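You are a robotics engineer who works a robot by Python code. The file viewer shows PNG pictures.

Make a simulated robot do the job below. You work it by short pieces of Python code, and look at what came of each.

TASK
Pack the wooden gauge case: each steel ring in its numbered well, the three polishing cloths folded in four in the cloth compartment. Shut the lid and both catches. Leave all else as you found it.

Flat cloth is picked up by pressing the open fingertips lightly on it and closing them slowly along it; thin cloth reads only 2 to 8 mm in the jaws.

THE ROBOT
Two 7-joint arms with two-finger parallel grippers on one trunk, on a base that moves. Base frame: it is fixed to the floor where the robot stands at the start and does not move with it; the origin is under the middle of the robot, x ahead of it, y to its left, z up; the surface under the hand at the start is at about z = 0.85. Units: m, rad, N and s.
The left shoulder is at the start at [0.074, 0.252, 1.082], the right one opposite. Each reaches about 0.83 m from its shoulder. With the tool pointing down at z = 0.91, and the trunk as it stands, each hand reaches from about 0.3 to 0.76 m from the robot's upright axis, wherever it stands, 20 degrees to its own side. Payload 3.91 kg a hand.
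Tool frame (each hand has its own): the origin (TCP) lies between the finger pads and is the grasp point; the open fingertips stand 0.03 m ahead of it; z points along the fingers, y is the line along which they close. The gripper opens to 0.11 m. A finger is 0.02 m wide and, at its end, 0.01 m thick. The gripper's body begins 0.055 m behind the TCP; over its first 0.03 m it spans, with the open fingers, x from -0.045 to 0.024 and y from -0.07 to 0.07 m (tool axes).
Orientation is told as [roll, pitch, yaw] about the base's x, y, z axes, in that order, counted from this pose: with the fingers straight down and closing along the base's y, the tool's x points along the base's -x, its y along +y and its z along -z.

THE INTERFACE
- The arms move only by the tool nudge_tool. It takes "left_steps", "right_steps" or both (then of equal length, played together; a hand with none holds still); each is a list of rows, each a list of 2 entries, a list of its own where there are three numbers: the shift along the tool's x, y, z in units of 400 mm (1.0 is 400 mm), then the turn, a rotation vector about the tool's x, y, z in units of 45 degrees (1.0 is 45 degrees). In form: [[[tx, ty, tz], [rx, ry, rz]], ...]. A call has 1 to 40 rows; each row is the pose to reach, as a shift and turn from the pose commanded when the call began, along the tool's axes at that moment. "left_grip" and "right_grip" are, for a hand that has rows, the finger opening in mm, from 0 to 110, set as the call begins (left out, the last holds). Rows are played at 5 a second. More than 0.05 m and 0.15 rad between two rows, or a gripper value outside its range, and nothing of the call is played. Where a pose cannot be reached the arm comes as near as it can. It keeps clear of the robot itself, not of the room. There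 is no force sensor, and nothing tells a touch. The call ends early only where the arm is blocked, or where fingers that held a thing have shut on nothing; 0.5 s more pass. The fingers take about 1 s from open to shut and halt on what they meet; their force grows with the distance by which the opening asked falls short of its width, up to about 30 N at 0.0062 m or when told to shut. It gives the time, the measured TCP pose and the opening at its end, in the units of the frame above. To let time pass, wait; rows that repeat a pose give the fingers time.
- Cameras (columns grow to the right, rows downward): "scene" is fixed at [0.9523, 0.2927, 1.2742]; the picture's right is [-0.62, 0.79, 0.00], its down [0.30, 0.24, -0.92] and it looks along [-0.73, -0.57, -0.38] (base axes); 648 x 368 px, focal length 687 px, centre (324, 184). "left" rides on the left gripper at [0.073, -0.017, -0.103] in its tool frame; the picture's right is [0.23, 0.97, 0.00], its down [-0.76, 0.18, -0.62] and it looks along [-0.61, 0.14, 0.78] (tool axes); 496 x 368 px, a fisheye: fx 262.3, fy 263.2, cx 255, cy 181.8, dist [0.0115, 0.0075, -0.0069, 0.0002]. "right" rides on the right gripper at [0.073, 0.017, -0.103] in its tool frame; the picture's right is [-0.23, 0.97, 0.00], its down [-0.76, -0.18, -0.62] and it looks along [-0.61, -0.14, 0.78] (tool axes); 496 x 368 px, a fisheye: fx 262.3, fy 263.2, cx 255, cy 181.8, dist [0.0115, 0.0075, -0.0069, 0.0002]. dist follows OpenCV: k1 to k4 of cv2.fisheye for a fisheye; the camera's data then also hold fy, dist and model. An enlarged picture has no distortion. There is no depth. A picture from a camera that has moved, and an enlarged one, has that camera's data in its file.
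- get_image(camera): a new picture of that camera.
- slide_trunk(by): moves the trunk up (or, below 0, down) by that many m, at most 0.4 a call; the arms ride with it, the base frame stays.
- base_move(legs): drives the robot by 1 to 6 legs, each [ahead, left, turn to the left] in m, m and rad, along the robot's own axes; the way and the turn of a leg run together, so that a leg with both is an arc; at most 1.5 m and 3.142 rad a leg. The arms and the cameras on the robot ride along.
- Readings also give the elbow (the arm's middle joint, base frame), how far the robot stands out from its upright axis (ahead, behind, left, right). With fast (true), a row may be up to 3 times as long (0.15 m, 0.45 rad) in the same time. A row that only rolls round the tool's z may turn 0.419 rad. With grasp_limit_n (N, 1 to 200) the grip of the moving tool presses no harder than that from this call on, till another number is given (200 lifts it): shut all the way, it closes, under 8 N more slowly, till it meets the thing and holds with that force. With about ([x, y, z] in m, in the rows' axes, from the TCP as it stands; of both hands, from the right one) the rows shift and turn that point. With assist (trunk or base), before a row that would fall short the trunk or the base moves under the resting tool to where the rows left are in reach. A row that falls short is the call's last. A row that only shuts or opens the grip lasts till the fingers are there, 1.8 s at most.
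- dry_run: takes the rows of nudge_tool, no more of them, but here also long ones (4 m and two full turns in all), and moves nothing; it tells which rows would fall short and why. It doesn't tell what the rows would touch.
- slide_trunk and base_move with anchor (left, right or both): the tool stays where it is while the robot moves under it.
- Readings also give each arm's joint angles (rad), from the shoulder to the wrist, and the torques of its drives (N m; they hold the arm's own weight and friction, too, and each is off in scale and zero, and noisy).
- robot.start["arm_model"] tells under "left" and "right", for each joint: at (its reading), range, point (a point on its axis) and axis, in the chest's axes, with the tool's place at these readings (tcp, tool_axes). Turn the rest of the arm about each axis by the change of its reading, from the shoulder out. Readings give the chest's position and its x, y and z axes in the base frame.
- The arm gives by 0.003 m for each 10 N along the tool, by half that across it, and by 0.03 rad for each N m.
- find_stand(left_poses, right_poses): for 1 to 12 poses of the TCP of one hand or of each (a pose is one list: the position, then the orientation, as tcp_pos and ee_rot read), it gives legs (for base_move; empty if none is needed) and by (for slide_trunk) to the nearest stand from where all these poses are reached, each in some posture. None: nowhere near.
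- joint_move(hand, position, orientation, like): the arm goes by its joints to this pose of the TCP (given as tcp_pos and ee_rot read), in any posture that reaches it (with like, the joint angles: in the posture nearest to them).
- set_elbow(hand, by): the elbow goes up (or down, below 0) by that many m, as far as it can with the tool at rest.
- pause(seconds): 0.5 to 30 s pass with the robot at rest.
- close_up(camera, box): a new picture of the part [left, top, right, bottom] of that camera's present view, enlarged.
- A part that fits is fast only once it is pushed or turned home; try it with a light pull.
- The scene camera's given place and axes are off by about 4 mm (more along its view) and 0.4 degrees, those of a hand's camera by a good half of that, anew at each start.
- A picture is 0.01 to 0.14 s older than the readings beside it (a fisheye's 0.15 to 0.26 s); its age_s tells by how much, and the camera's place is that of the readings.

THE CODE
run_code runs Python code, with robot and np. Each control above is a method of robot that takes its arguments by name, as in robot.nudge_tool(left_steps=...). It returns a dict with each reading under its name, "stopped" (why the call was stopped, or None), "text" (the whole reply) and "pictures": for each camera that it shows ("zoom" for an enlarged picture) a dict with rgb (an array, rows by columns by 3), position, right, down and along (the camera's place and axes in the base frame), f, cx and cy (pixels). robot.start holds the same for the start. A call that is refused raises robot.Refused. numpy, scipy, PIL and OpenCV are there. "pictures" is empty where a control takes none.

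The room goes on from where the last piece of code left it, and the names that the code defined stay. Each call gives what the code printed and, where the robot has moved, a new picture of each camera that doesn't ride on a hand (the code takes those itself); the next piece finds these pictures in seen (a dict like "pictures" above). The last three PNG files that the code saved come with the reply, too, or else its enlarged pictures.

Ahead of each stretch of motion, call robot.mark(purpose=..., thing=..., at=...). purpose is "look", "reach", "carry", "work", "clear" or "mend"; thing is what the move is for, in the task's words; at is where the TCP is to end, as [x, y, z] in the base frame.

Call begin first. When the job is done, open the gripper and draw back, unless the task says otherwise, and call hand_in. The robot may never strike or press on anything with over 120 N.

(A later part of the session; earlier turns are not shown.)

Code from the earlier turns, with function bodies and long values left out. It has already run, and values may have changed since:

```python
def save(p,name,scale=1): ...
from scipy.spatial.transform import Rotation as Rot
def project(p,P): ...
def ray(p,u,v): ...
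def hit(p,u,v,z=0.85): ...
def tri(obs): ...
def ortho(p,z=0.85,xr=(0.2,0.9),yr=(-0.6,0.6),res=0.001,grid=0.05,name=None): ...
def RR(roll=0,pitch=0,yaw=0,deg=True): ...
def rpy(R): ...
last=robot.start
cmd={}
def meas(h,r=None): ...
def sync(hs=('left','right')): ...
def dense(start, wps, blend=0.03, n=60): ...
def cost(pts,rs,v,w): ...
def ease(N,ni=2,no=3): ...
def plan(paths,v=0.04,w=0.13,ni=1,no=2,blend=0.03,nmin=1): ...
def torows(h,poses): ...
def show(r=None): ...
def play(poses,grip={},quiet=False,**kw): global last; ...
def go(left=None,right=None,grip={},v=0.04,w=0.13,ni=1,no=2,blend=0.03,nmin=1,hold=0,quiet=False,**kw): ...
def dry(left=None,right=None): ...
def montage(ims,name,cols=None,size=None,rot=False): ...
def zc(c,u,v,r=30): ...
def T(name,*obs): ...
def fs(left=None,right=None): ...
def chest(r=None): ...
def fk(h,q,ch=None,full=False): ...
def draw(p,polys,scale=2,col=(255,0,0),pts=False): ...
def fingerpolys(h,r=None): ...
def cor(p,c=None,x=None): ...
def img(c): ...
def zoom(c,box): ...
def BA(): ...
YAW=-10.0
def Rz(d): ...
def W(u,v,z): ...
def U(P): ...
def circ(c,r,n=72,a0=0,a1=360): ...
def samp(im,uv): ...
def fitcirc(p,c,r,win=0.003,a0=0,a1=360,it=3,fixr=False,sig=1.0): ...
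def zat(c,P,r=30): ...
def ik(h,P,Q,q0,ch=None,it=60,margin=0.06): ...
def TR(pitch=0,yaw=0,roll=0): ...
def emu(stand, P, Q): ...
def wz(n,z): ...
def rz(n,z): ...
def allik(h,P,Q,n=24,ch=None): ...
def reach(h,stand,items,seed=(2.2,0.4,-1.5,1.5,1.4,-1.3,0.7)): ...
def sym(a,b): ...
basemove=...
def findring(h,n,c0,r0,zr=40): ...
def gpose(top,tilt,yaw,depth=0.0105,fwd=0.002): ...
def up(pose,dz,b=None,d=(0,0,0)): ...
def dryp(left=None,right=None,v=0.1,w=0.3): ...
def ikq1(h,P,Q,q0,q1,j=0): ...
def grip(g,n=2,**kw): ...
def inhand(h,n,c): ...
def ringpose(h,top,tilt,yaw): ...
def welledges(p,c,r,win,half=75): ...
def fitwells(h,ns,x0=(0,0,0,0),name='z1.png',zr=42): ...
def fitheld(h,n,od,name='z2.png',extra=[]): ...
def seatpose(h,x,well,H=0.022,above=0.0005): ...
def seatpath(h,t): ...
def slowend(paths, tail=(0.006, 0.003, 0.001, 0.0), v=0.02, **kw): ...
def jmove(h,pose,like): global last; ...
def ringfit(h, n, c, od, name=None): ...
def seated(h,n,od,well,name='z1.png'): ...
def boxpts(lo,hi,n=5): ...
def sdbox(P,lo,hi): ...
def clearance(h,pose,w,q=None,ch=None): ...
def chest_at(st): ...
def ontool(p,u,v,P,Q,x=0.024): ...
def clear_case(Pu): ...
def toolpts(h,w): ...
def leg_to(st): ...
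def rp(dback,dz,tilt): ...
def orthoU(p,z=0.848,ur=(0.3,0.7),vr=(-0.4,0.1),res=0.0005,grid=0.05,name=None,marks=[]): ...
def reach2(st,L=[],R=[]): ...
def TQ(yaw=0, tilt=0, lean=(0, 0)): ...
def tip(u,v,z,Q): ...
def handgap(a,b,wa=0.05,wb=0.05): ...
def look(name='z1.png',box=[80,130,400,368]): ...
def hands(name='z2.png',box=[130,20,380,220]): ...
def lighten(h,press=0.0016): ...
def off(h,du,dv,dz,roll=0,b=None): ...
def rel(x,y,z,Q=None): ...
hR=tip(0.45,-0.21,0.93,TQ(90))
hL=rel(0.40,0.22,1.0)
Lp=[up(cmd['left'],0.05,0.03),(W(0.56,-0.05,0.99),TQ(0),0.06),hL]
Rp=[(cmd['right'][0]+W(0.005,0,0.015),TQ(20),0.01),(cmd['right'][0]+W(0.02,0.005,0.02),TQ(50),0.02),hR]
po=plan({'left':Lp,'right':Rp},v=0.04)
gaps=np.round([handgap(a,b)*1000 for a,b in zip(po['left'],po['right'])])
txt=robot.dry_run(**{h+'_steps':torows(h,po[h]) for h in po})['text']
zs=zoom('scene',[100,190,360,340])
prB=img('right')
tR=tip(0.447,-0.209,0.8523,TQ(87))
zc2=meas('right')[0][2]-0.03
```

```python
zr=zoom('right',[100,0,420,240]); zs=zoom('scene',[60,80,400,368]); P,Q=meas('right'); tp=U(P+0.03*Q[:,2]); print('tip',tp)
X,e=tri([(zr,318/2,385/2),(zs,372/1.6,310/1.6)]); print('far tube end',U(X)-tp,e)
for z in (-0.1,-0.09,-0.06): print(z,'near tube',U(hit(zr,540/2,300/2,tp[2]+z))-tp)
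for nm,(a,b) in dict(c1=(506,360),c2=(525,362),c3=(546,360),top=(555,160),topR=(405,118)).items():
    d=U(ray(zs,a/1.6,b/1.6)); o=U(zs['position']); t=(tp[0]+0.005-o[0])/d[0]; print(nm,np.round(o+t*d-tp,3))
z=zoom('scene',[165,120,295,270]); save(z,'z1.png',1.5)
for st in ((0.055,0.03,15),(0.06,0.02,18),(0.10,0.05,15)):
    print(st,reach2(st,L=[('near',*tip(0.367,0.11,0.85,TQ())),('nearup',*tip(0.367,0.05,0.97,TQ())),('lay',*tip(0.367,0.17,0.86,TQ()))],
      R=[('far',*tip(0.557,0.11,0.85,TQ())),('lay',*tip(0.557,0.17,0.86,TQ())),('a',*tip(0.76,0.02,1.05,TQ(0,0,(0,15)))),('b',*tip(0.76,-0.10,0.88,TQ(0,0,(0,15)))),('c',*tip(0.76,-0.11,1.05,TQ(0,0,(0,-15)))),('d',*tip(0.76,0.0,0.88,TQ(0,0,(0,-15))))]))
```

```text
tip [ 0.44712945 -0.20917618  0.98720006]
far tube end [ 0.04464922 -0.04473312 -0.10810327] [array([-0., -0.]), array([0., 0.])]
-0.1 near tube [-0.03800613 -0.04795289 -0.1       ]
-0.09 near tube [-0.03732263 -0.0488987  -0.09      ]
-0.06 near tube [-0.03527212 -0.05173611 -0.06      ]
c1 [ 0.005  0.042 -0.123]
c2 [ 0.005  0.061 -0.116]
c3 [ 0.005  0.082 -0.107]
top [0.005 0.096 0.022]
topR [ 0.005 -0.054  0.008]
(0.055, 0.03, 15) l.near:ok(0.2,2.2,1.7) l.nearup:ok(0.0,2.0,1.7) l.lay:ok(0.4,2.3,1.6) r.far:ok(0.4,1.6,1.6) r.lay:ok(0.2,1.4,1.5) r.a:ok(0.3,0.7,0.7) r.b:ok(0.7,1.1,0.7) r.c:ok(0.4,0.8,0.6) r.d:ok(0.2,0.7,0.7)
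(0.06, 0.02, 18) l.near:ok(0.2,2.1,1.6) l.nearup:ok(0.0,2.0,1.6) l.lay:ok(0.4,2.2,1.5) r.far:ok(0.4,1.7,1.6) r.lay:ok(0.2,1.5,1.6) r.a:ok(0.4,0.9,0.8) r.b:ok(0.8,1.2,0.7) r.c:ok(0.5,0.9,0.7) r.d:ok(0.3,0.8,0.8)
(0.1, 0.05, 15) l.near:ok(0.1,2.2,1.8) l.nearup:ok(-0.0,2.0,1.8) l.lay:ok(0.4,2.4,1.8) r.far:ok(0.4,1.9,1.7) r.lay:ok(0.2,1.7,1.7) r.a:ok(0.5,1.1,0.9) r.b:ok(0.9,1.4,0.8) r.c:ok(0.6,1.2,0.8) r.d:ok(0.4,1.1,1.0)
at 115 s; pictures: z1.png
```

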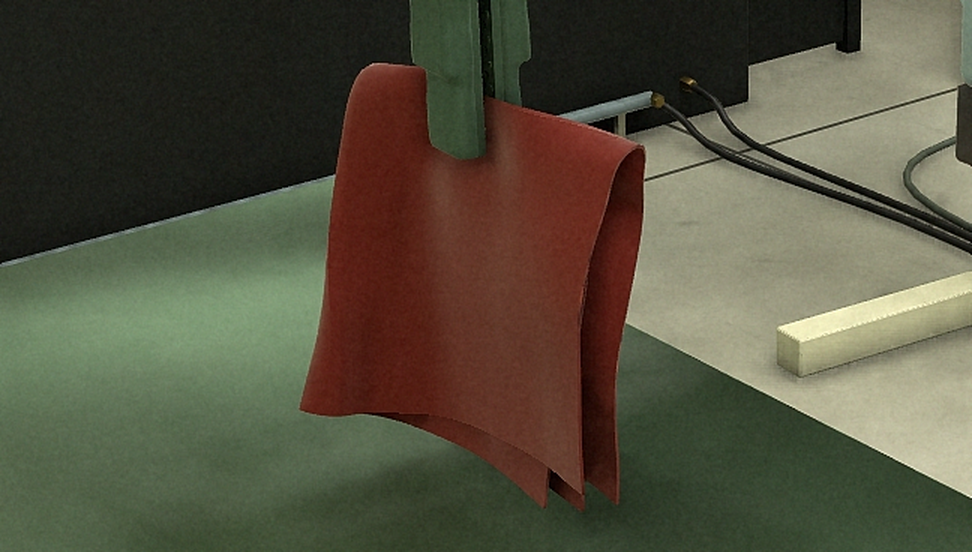

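```python
st3=(0.065,0.02,18)
robot.mark(purpose='carry',thing='red polishing cloth to the cloth compartment',at=tip(0.752,-0.008,0.885,TQ(0,0,(0,-15)))[0].round(4).tolist())
basemove(leg_to(st3),anchor='right')
for h in cmd: cmd[h]=meas(h)
bx,by,bh=last['robot x, y, heading']; print('stand',U([bx,by,0]),np.degrees(bh)-YAW)
def laypath(zend,uc=0.752):
    return [tip(uc,-0.15,0.978,TQ(0,0,(0,-6)))+(0.03,),tip(uc,-0.113,0.935,TQ(0,0,(0,-12)))+(0.03,),tip(uc,-0.07,max(zend+0.015,0.90),TQ(0,0,(0,-15)))+(0.03,),tip(uc,-0.008,zend,TQ(0,0,(0,-15)))]
Rp=[tip(0.60,-0.26,0.995,TQ(40))+(0.08,),tip(0.752,-0.25,0.992,TQ(0))]
print(dryp(right=Rp+laypath(0.885),v=0.04))
```

```text
left [0.4344 0.2779 0.9995] [-0.1 -0.1  7.6] w 0.03 err [ 1.3  5.8 -0.5] q [ 2.26  0.94 -1.38  2.19  1.83 -1.76  1.3 ]
right [ 0.4012 -0.288   1.0168] [ 0.2  0.  76.8] w 0.0032 err [-2.7 -4.6 -0.1] q [ 2.28  1.45 -1.22  2.47  2.01 -1.87 -0.12]
t 119.0 stopped None trunk [-0.347, 0.167] base [0.0636, 0.0039, 0.125]
stand [0.06195655 0.01488477 0.        ] 17.16197243913529
every row is in reach
at 120 s; pictures: scene
```

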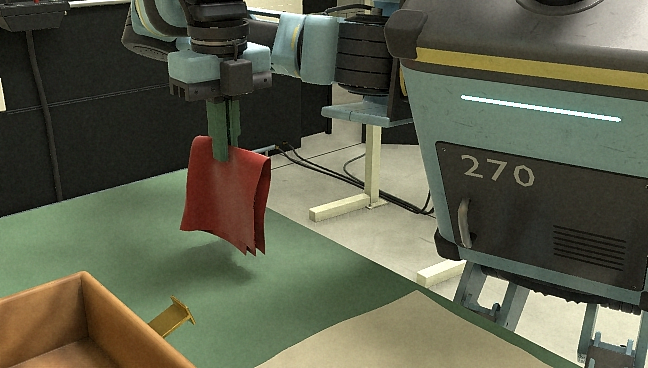

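```python
go(right=Rp,v=0.032,ni=2,no=3)
prC=img('right'); save(prC,'r.png',2)
orthoU(prC,z=0.926,ur=(0.6,0.92),vr=(-0.35,0.12),res=0.0005,grid=0.05,name='z2.png')
```

```text
left [0.4347 0.2776 0.9996] [-0.1 -0.1  7.6] w 0.03 err [ 0.3 -0.3  0.1] q [ 2.26  0.94 -1.38  2.19  1.83 -1.76  1.3 ]
right [ 0.6974 -0.3767  1.0217] [-0.3 -0.2 -9.9] w 0.0032 err [ 0.2  0.1 -0.3] q [ 2.22  0.95 -1.35  1.21  1.52 -1.89  0.56]
t 123.2 stopped None trunk [-0.347, 0.167] base [0.0636, 0.004, 0.125]
at 124 s; pictures: scene, r.png, z2.png
```

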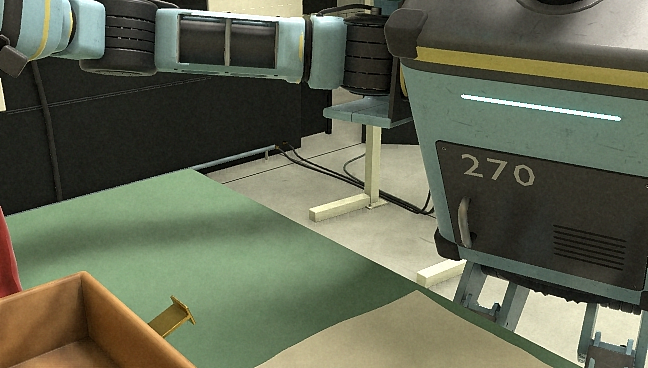

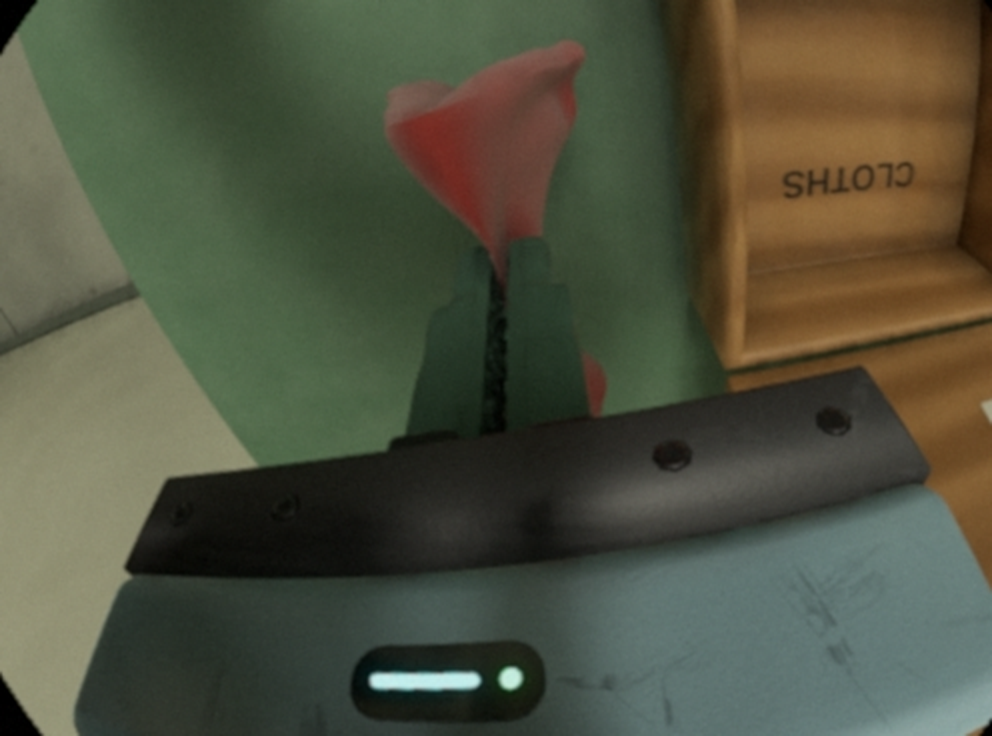

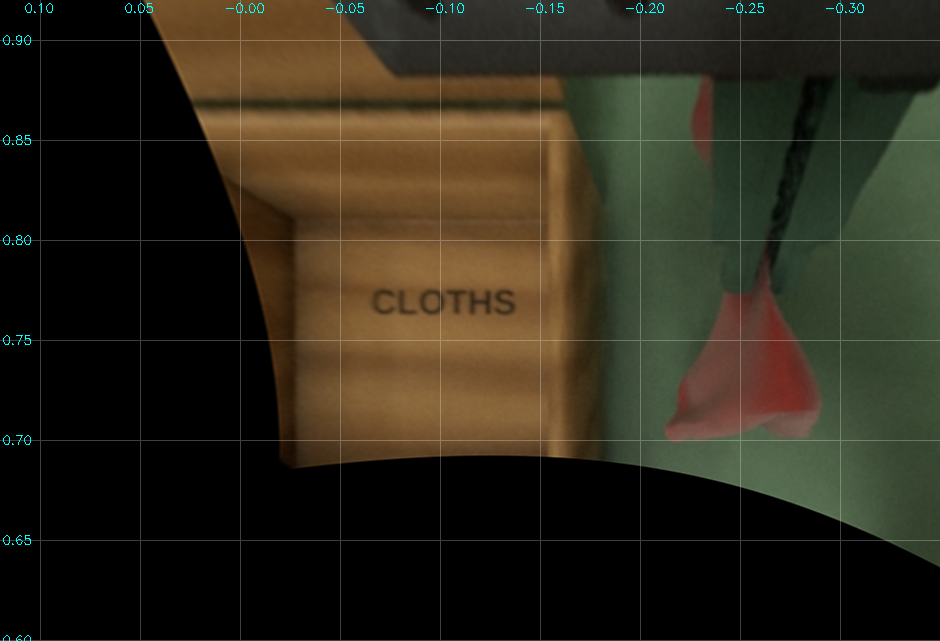

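```python
def laypath(zend,uc=0.752,vend=-0.012):
    return [tip(uc,-0.152,0.978,TQ(0,0,(0,-6)))+(0.03,),tip(uc,-0.117,0.935,TQ(0,0,(0,-12)))+(0.03,),tip(uc,-0.074,max(zend+0.012,0.897),TQ(0,0,(0,-15)))+(0.03,),tip(uc,vend,zend,TQ(0,0,(0,-15)))]
go(right=laypath(0.881),v=0.016,ni=1,no=2)
save(img('right'),'r.png',2); look(box=[0,230,240,368])
```

```text
left [0.4346 0.2775 0.9997] [-0.1 -0.1  7.6] w 0.03 err [ 0.2 -0.4  0.2] q [ 2.26  0.94 -1.39  2.19  1.82 -1.76  1.3 ]
right [ 0.7404 -0.1349  0.9094] [-14.8  -0.1 -10. ] w 0.0032 err [ 0.6 -0.1 -0.6] q [ 2.09  0.33 -1.5   0.94  1.36 -1.82  0.89]
t 127.9 stopped None trunk [-0.347, 0.167] base [0.0636, 0.004, 0.125]
at 128 s; pictures: scene, r.png, z1.png
```

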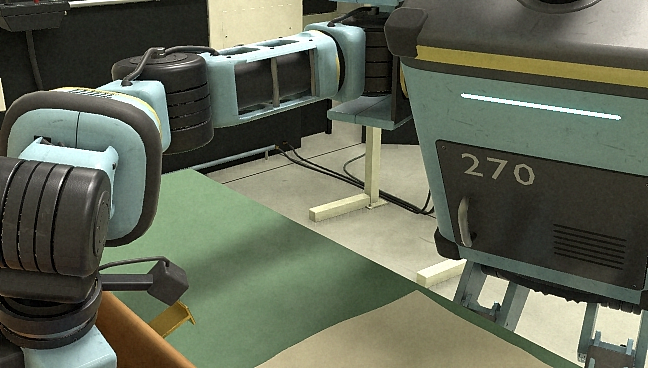

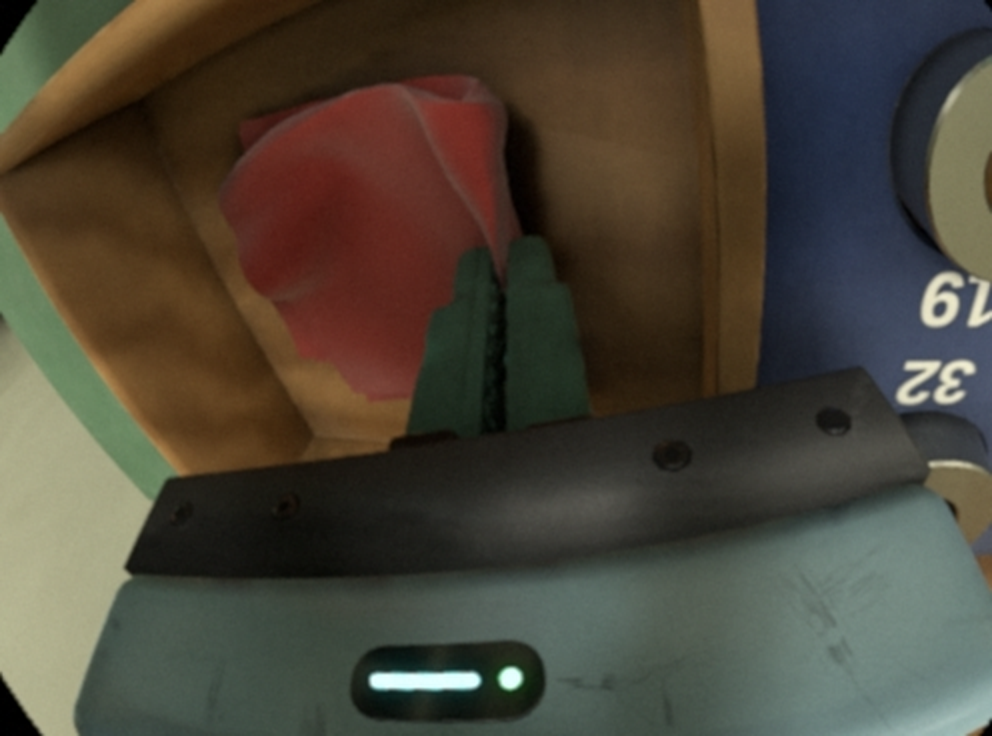

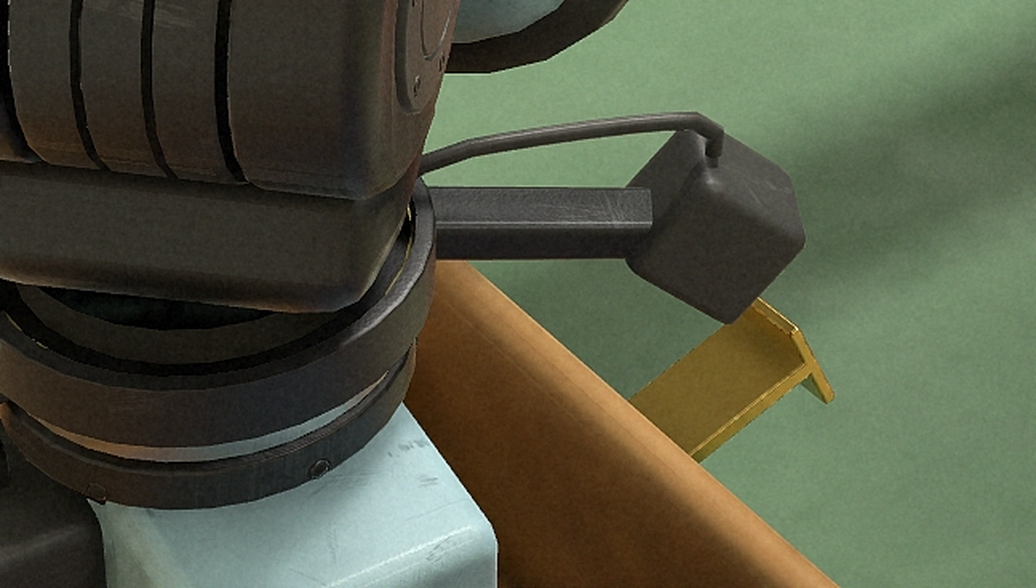

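```python
tw=tip(0.735,-0.02,0.985,TQ(0))
robot.mark(purpose='clear',thing='red polishing cloth',at=tw[0].round(4).tolist())
po=plan({'right':[up(cmd['right'],0.07,0.03),tw]},v=0.025,ni=2,no=2); po['right']=[cmd['right']]*2+po['right']
play(po,grip={'right':26})
prD=img('right'); zD=zoom('right',[90,0,380,200]); save(zD,'z1.png',2)
orthoU(zD,z=0.866,ur=(0.65,0.88),vr=(-0.18,0.07),res=0.0003,grid=0.02,name='z2.png')
```

```text
left [0.4347 0.2777 0.9996] [-0.1 -0.1  7.6] w 0.03 err [ 0.3 -0.2  0.1] q [ 2.26  0.94 -1.38  2.19  1.83 -1.76  1.3 ]
right [ 0.7204 -0.1479  1.0153] [  0.1   0.  -10.1] w 0.026 err [ 0.  -0.6  0.3] q [ 2.21  0.51 -1.34  1.15  1.53 -1.86  0.95]
t 130.5 stopped None trunk [-0.347, 0.167] base [0.0636, 0.004, 0.125]
at 130 s; pictures: scene, z1.png, z2.png
```

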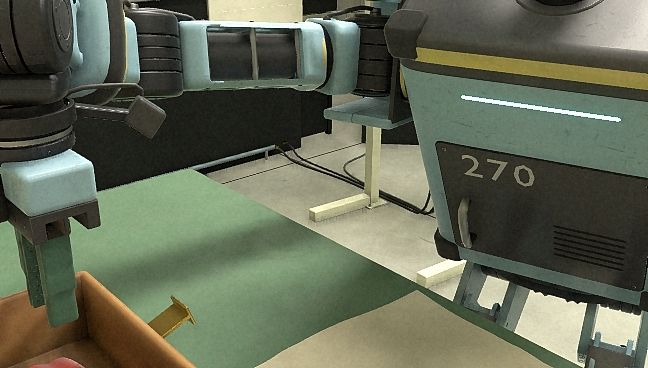

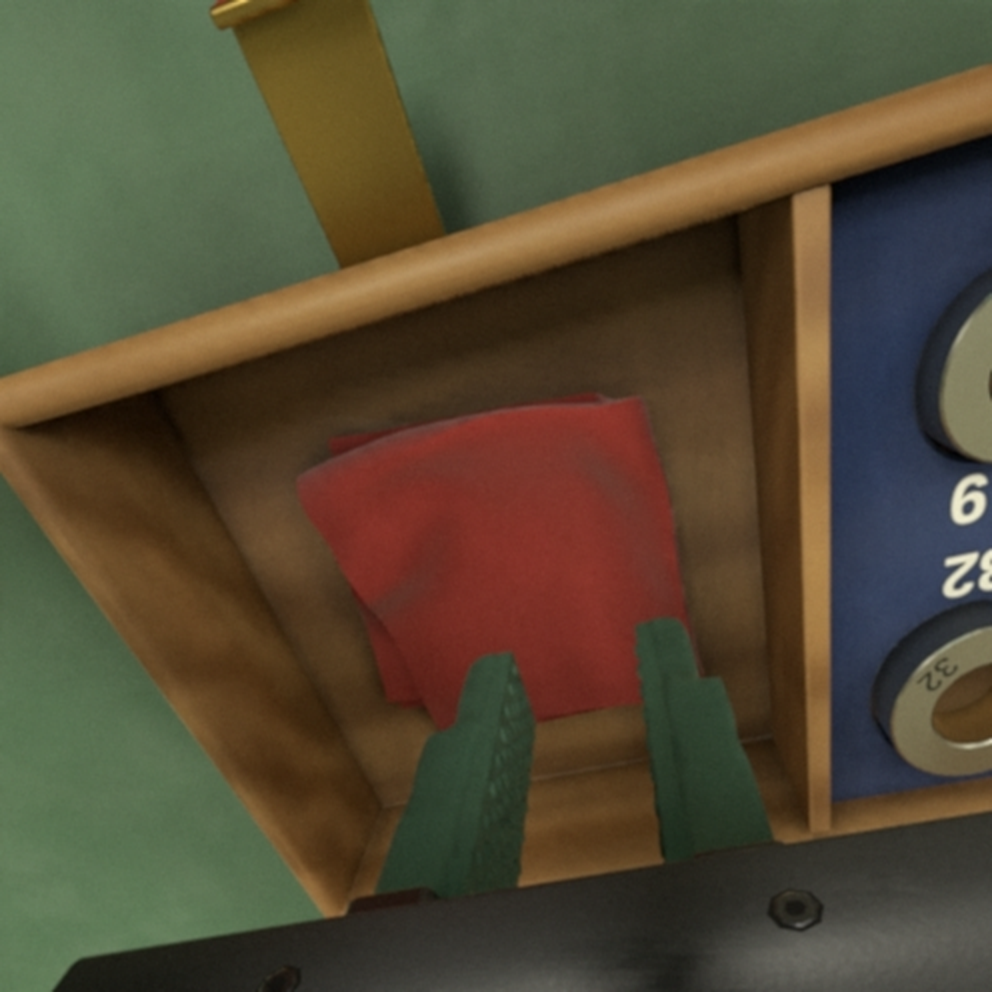

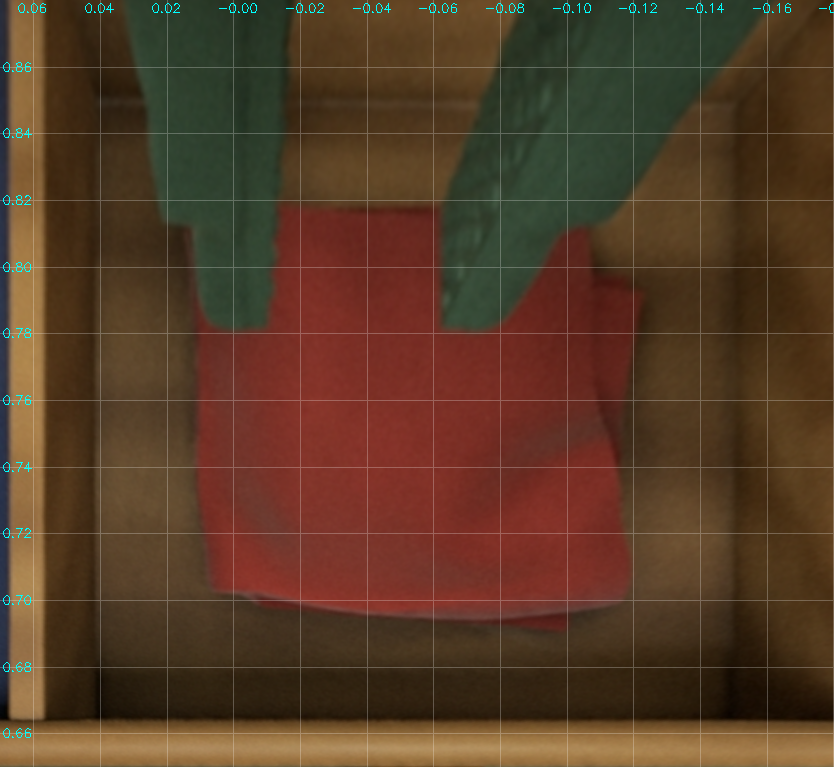

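```python
hL=tip(0.362,0.115,0.955,TQ(0)); hR=tip(0.565,0.10,0.955,TQ(0))
Lp=[hL]; Rp=[tip(0.62,0.07,0.98,TQ(0))+(0.04,),hR]
po=plan({'left':Lp,'right':Rp},v=0.04); gaps=np.round([handgap(a,b)*1000 for a,b in zip(po['left'],po['right'])]); print(gaps)
txt=robot.dry_run(**{h+'_steps':torows(h,po[h]) for h in po})['text']; print(txt); assert 'every row' in txt and gaps.min()>30
robot.mark(purpose='reach',thing='beige polishing cloth',at=tip(0.367,0.11,0.849,TQ(0))[0].round(4).tolist())
play(po,grip={'left':50,'right':50})
plA=img('left'); prA=img('right')
montage([orthoU(plA,z=0.847,ur=(0.3,0.64),vr=(-0.06,0.3),res=0.0005,grid=0.02),orthoU(prA,z=0.851,ur=(0.3,0.64),vr=(-0.06,0.3),res=0.0005,grid=0.02)],'z2.png')
```

```text
[332. 275. 220. 169. 122.  83.  68.  62.]
every row is in reach
left [0.3765 0.0501 0.9847] [ 0.1 -0.2 -9.8] w 0.05 err [ 0.  -0.3 -0.3] q [ 2.28  0.23 -1.42  2.15  1.82 -1.64  1.64]
right [5.739e-01 4.000e-04 9.852e-01] [ -0.1  -0.2 -10.1] w 0.05 err [0.1 0.  0.2] q [ 2.19  0.39 -1.41  1.66  1.66 -1.76  1.59]
t 132.6 stopped None trunk [-0.347, 0.167] base [0.0636, 0.004, 0.125]
at 133 s; pictures: scene, z2.png
```

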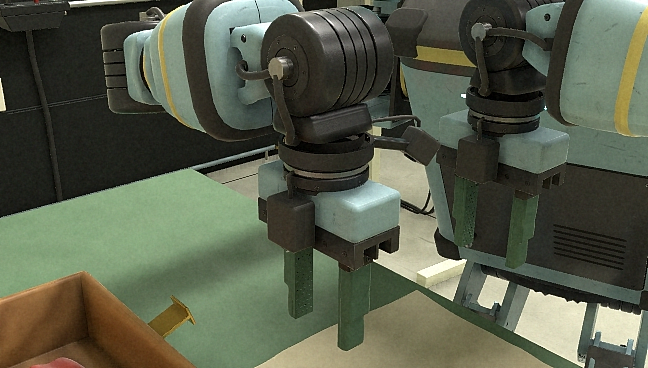

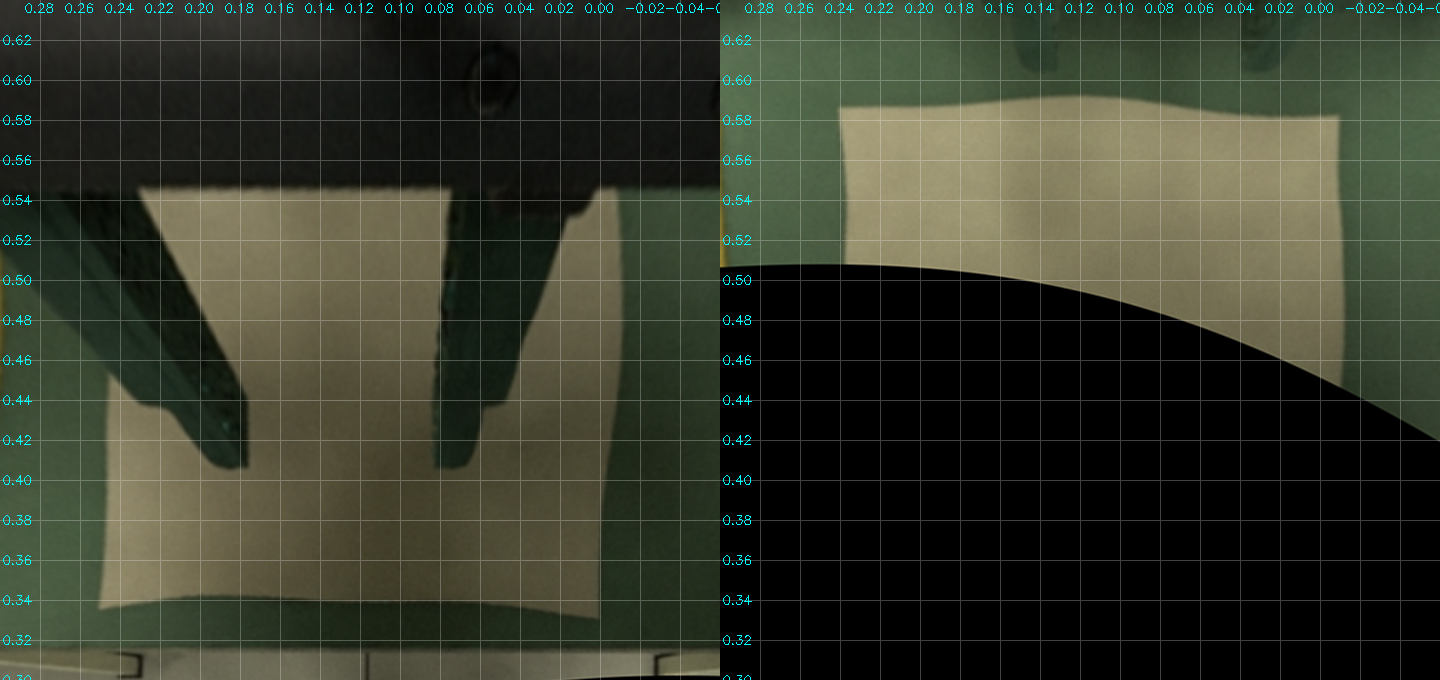

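```python
tL=tip(0.367,0.1175,0.8470,TQ(-2)); tR=tip(0.558,0.1075,0.8505,TQ(-2))
def offp(h,P,Q,du,dv,dz,roll=0,b=None):
    t=P+0.03*Q[:,2]+W(du,dv,dz); Q2=Rot.from_rotvec(W(np.radians(roll),0,0)).as_matrix()@Q
    return (t-0.03*Q2[:,2],Q2) if b is None else (t-0.03*Q2[:,2],Q2,b)
full={h:[t,offp(h,*t,0,0,0.05),offp(h,*t,0,-0.03,0.125),offp(h,*t,0,0.095,0.016,-10)] for h,t in (('left',tL),('right',tR))}
txt=dryp(full['left'],full['right'],v=0.03); print(txt); assert 'every row' in txt
slowend({'left':[up(tL,0.04,0.03),tL],'right':[up(tR,0.04,0.03),tR]},v=0.03,tail=(0.007,0.004,0.0015,0.0))
print({h:meas(h)[0][2]-0.03 for h in cmd})
```

```text
every row is in reach
left [0.3817 0.0517 0.8797] [  0.   -0.2 -12. ] w 0.0496 err [-0.1 -0.3  2.7] q [ 2.12  0.24 -1.63  2.18  1.54 -1.52  1.6 ]
right [0.5686 0.0086 0.8832] [ -0.1  -0.2 -12. ] w 0.05 err [ 0.4 -0.4  2.7] q [ 2.04  0.39 -1.52  1.7   1.51 -1.61  1.65]
t 134.5 stopped None trunk [-0.347, 0.167] base [0.0636, 0.004, 0.125]
{'left': np.float64(0.8497), 'right': np.float64(0.8532)}
at 135 s; pictures: scene
```

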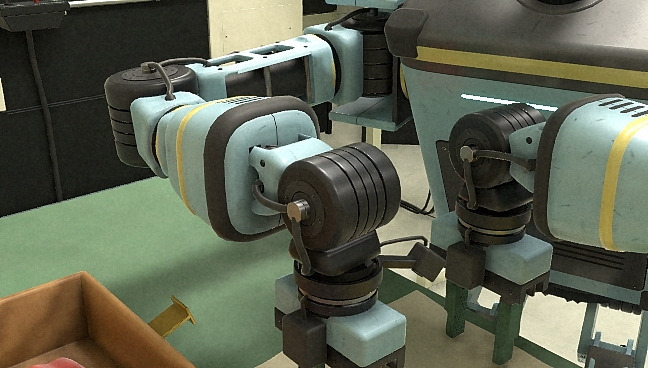

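```python
robot.mark(purpose='work',thing='beige polishing cloth: pinch its centre line',at=lighten('left')[0].round(4).tolist())
play({h:[lighten(h)]*11 for h in cmd},grip={'left':0,'right':0},grasp_limit_n=14)
hands()
```

```text
left [0.382  0.0514 0.8797] [ -0.2   0.  -12.2] w 0.0104 err [ 0.2 -0.6  1.6] q [ 2.12  0.24 -1.62  2.18  1.55 -1.52  1.6 ]
right [0.5684 0.0086 0.8833] [ -0.2   0.  -12.1] w 0.0088 err [ 0.2 -0.4  1.7] q [ 2.04  0.39 -1.51  1.7   1.51 -1.61  1.65]
t 137.1 stopped None trunk [-0.347, 0.167] base [0.0636, 0.004, 0.125]
at 137 s; pictures: scene, z2.png
```

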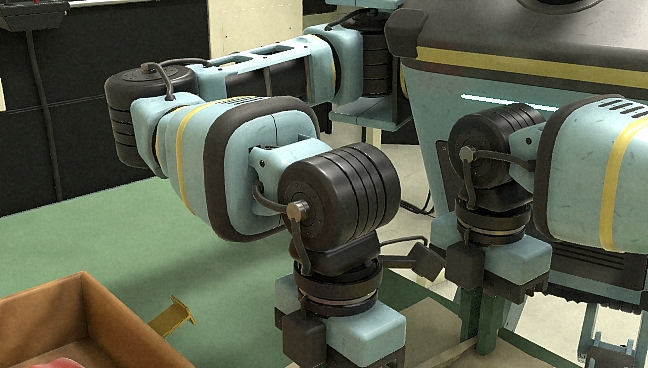

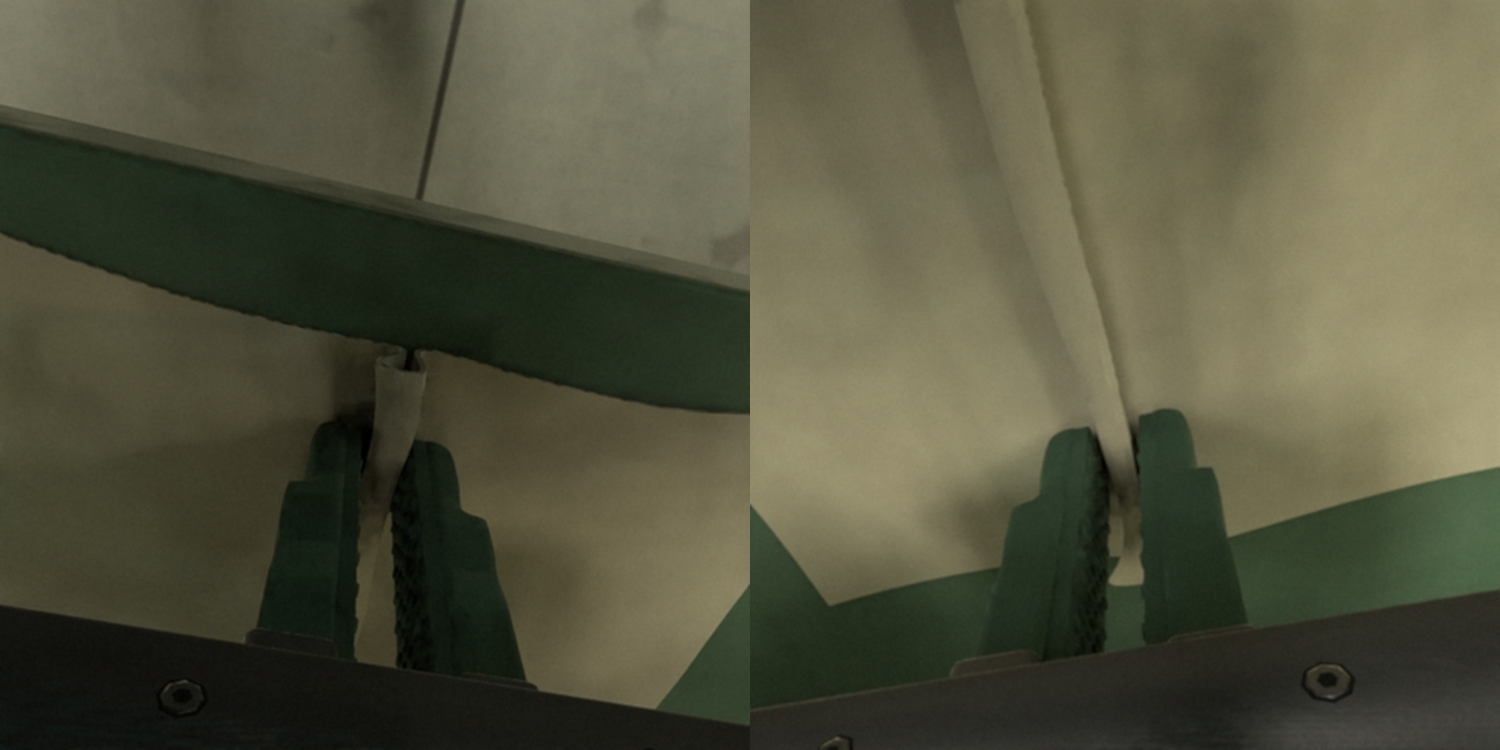

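```python
base={h:(cmd[h][0]+[0,0,0.0016],cmd[h][1]) for h in cmd}
pp={h:[off(h,0,0,0.06,b=0.04),off(h,0.004,-0.03,0.122)] for h in cmd}
po=plan(pp,v=0.02,ni=2,no=3)
for h in po: po[h]=[cmd[h]]*3+po[h]
robot.mark(purpose='work',thing='beige polishing cloth: fold in half',at=off('left',0.004,0.095,0.015)[0].round(4).tolist())
play(po,grip={'left':0,'right':0},grasp_limit_n=200)
look(box=[240,190,560,368]); hands(box=[130,0,380,220])
```

```text
left [0.381  0.0215 1.0018] [ -0.2  -0.1 -11.7] w 0.0088 err [ 0.4 -0.2  0.1] q [ 2.32  0.15 -1.4   2.05  1.85 -1.65  1.6 ]
right [ 0.5668 -0.0217  1.0052] [  0.    0.  -11.9] w 0.0024 err [-0.1 -0.4  0. ] q [ 2.22  0.45 -1.39  1.72  1.71 -1.79  1.63]
t 139.9 stopped None trunk [-0.347, 0.167] base [0.0636, 0.004, 0.125]
at 142 s; pictures: scene, z1.png, z2.png
```

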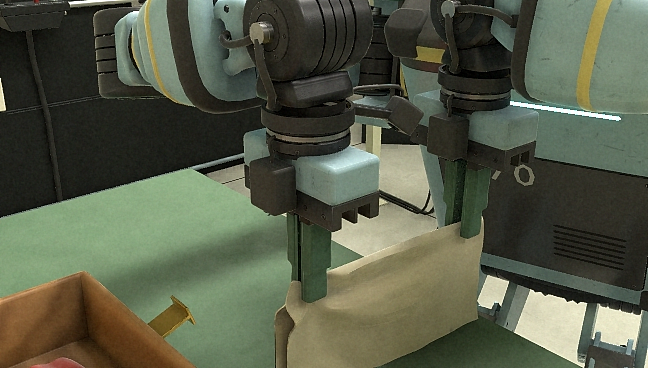

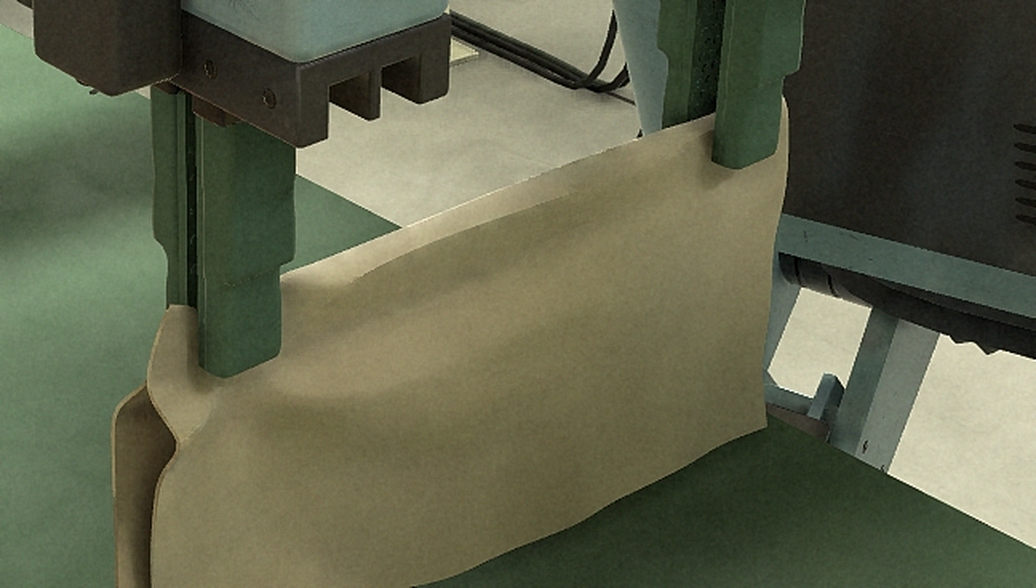

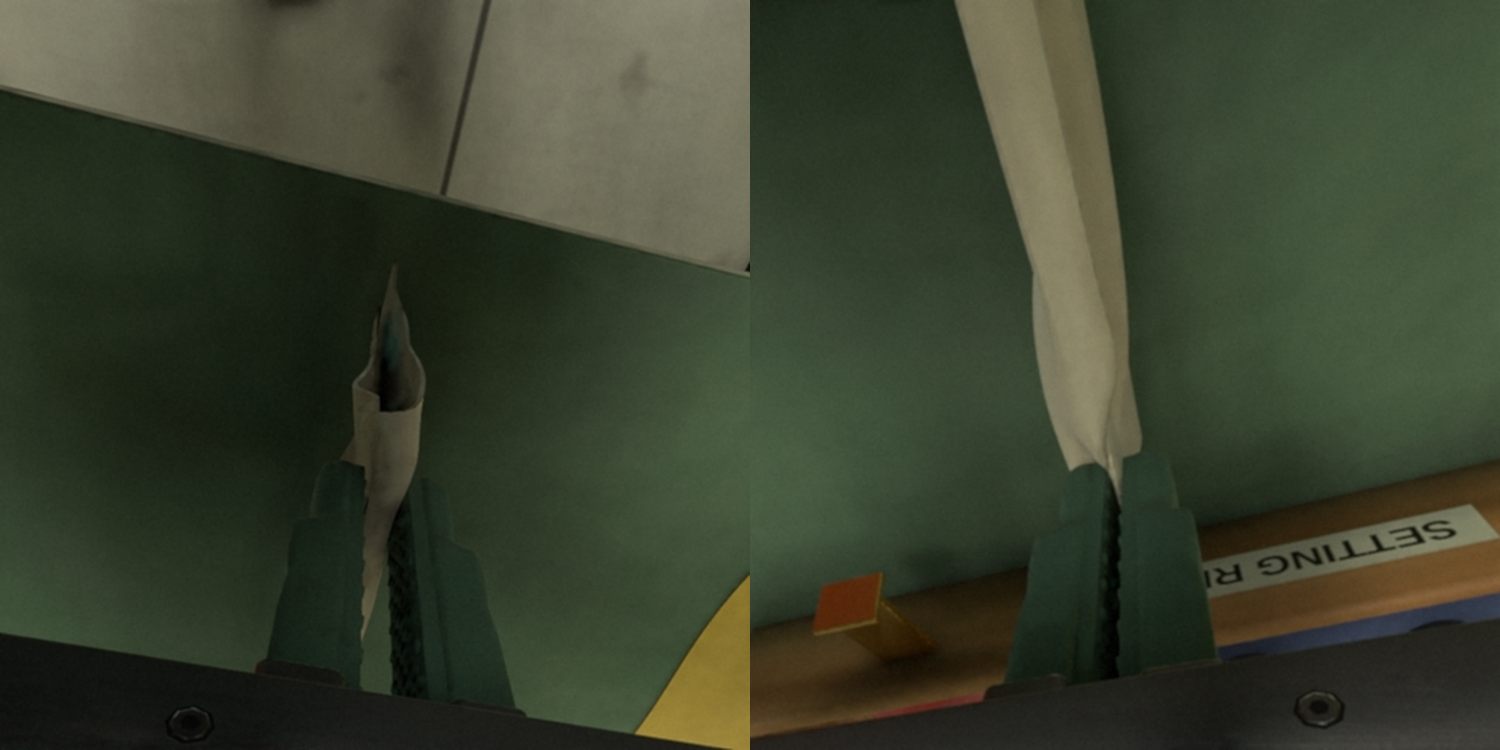

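```python
pp={h:[off(h,0.004,-0.005,0.108,-2,b=0.02),off(h,0.004,0.10,0.014,-10)] for h in cmd}
txt=dryp(pp['left'],pp['right'],v=0.02); print(txt); assert 'every row' in txt
go(pp['left'],pp['right'],v=0.014,ni=1,no=2)
hands(box=[60,0,440,260])
```

```text
every row is in reach
left [0.4043 0.1545 0.893 ] [ -9.6  -0.4 -12. ] w 0.0088 err [ 0.3 -0.4 -0.2] q [ 2.04  0.7  -1.5   2.31  1.58 -1.46  1.27]
right [0.5907 0.1114 0.8965] [ -9.7  -0.3 -12.1] w 0.0024 err [ 0.3 -0.5 -0.2] q [ 2.11 -0.04 -1.57  1.15  1.56 -1.74  1.54]
t 144.9 stopped None trunk [-0.347, 0.167] base [0.0636, 0.004, 0.125]
at 145 s; pictures: scene, z2.png
```

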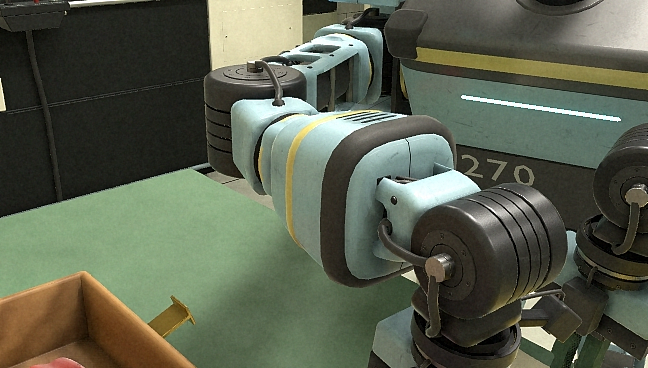

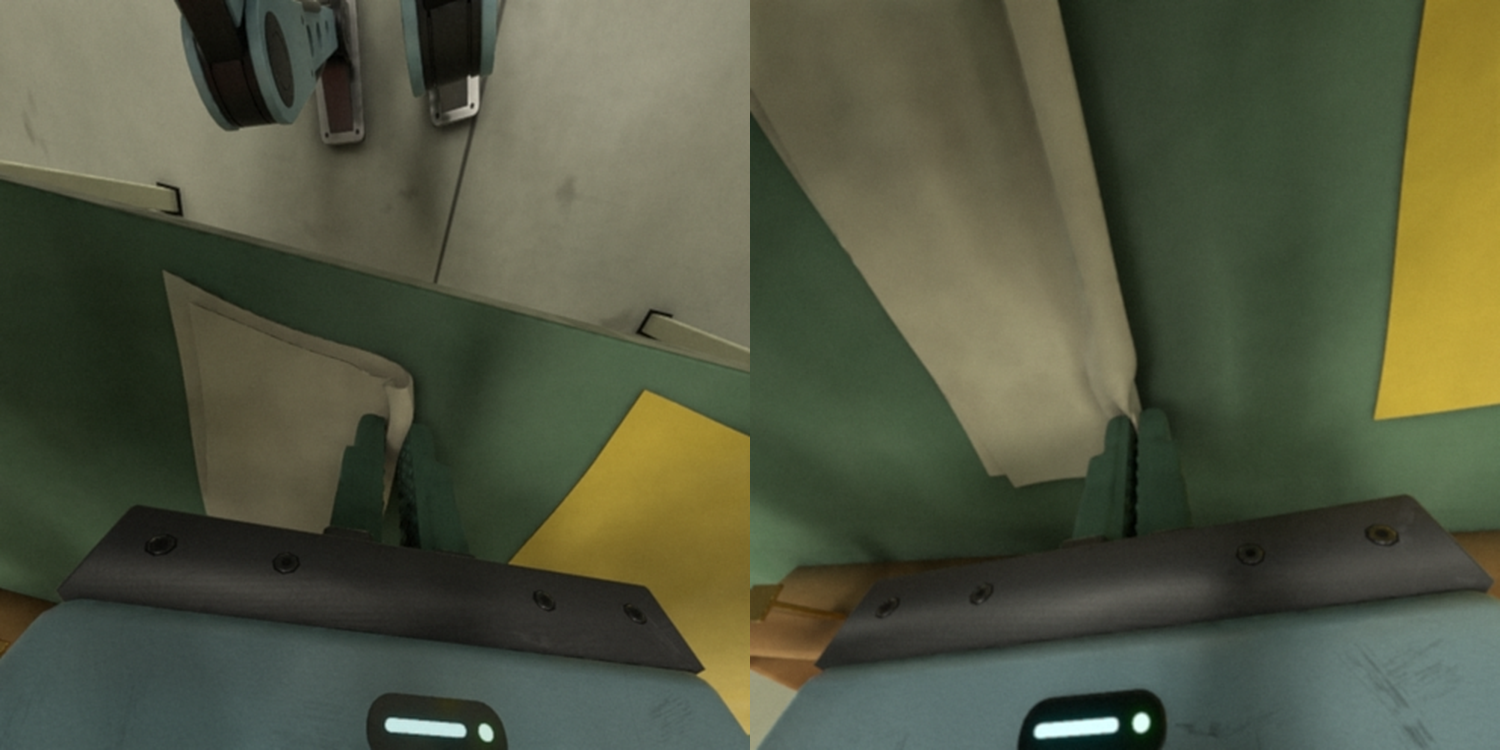

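```python
hR=tip(0.462,0.172,0.93,TQ(88)); hL=tip(0.40,0.42,0.96,TQ(0))
robot.mark(purpose='clear',thing='beige polishing cloth',at=off('right',0.004,0.106,0.05,-5)[0].round(4).tolist())
play({h:[cmd[h],off(h,0.004,0.102,0.015,-10),off(h,0.004,0.106,0.024,-8),off(h,0.004,0.108,0.042,-5)] for h in cmd},grip={'left':32,'right':32},quiet=True)
Lp=[up(cmd['left'],0.04,0.03,(0,0.02,0)),hL]; Rp=[(cmd['right'][0]+W(0,-0.01,0.03),TQ(25),0.01),(cmd['right'][0]+W(-0.02,-0.025,0.04),TQ(55),0.02),hR]
po=plan({'left':Lp,'right':Rp},v=0.04); gaps=np.round([handgap(a,b)*1000 for a,b in zip(po['left'],po['right'])]); print(gaps)
txt=robot.dry_run(**{h+'_steps':torows(h,po[h]) for h in po})['text']; print(txt); assert 'every row' in txt and gaps.min()>30
robot.mark(purpose='reach',thing='beige polishing cloth: middle of the strip',at=tip(0.462,0.172,0.853,TQ(88))[0].round(4).tolist())
play(po,grip={'right':56})
prB=img('right'); plB=img('left')
montage([orthoU(prB,z=0.854,ur=(0.3,0.64),vr=(0.05,0.30),res=0.0004,grid=0.02),orthoU(plB,z=0.850,ur=(0.3,0.64),vr=(0.05,0.30),res=0.0004,grid=0.02)],'z2.png')
```

```text
[ 49.  48.  47.  63.  74.  90.  95.  99. 103. 102. 115. 128. 137. 140.]
every row is in reach
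left [0.467  0.3439 0.9902] [ -0.1   0.1 -10.2] w 0.032 err [ 0.1 -0.3  0.2] q [ 2.19  1.04 -1.36  2.05  1.74 -1.8   0.73]
right [0.485  0.0892 0.9598] [ 0.   0.2 78. ] w 0.0564 err [ 0.2  0.  -0.2] q [ 2.14  0.16 -1.42  1.75  1.64 -1.73  0.37]
t 150.1 stopped None trunk [-0.347, 0.167] base [0.0636, 0.004, 0.125]
at 150 s; pictures: scene, z2.png
```

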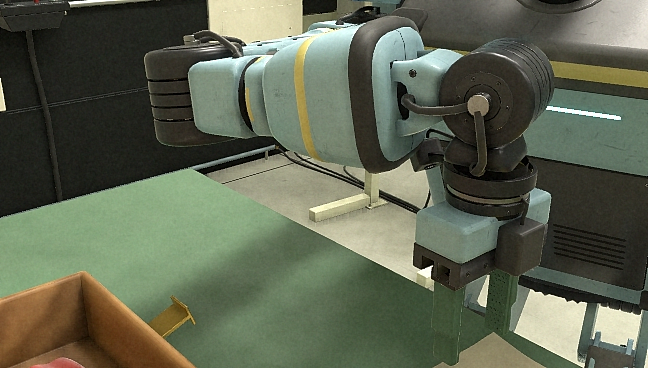

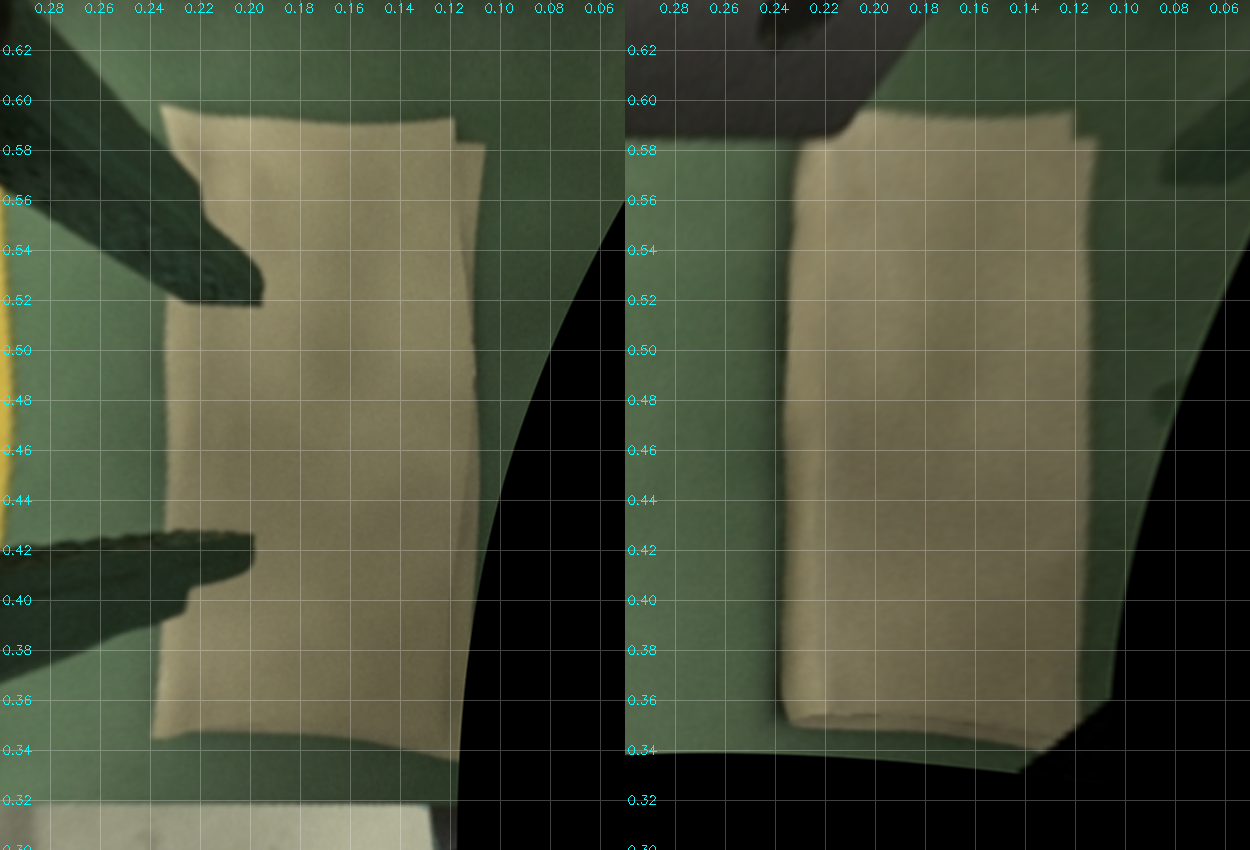

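```python
tR=tip(0.4705,0.174,0.8528,TQ(88.5))
slowend({'right':[up(tR,0.03,0.02),tR]},v=0.03,tail=(0.007,0.004,0.0015,0.0),quiet=True)
e=meas('right')[0][2]-cmd['right'][0][2]; print('press',e); assert e>0.0006
robot.mark(purpose='work',thing='beige polishing cloth: pinch the middle of the strip',at=lighten('right')[0].round(4).tolist())
play({'right':[lighten('right')]*2},grip={'right':0},grasp_limit_n=12)
save(zoom('right',[100,0,420,240]),'z2.png',2)
```

```text
press 0.0010999999999999899
left [0.4666 0.3436 0.9903] [ -0.1   0.1 -10.2] w 0.032 err [-0.3 -0.6  0.3] q [ 2.22  1.04 -1.39  2.05  1.75 -1.78  0.73]
right [0.4939 0.0898 0.8835] [-0.1 -0.2 78.4] w 0.0032 err [0.3 0.1 1.2] q [ 2.04  0.17 -1.52  1.74  1.5  -1.62  0.33]
t 155.7 stopped None trunk [-0.347, 0.167] base [0.0636, 0.004, 0.125]
at 156 s; pictures: scene, z2.png
```

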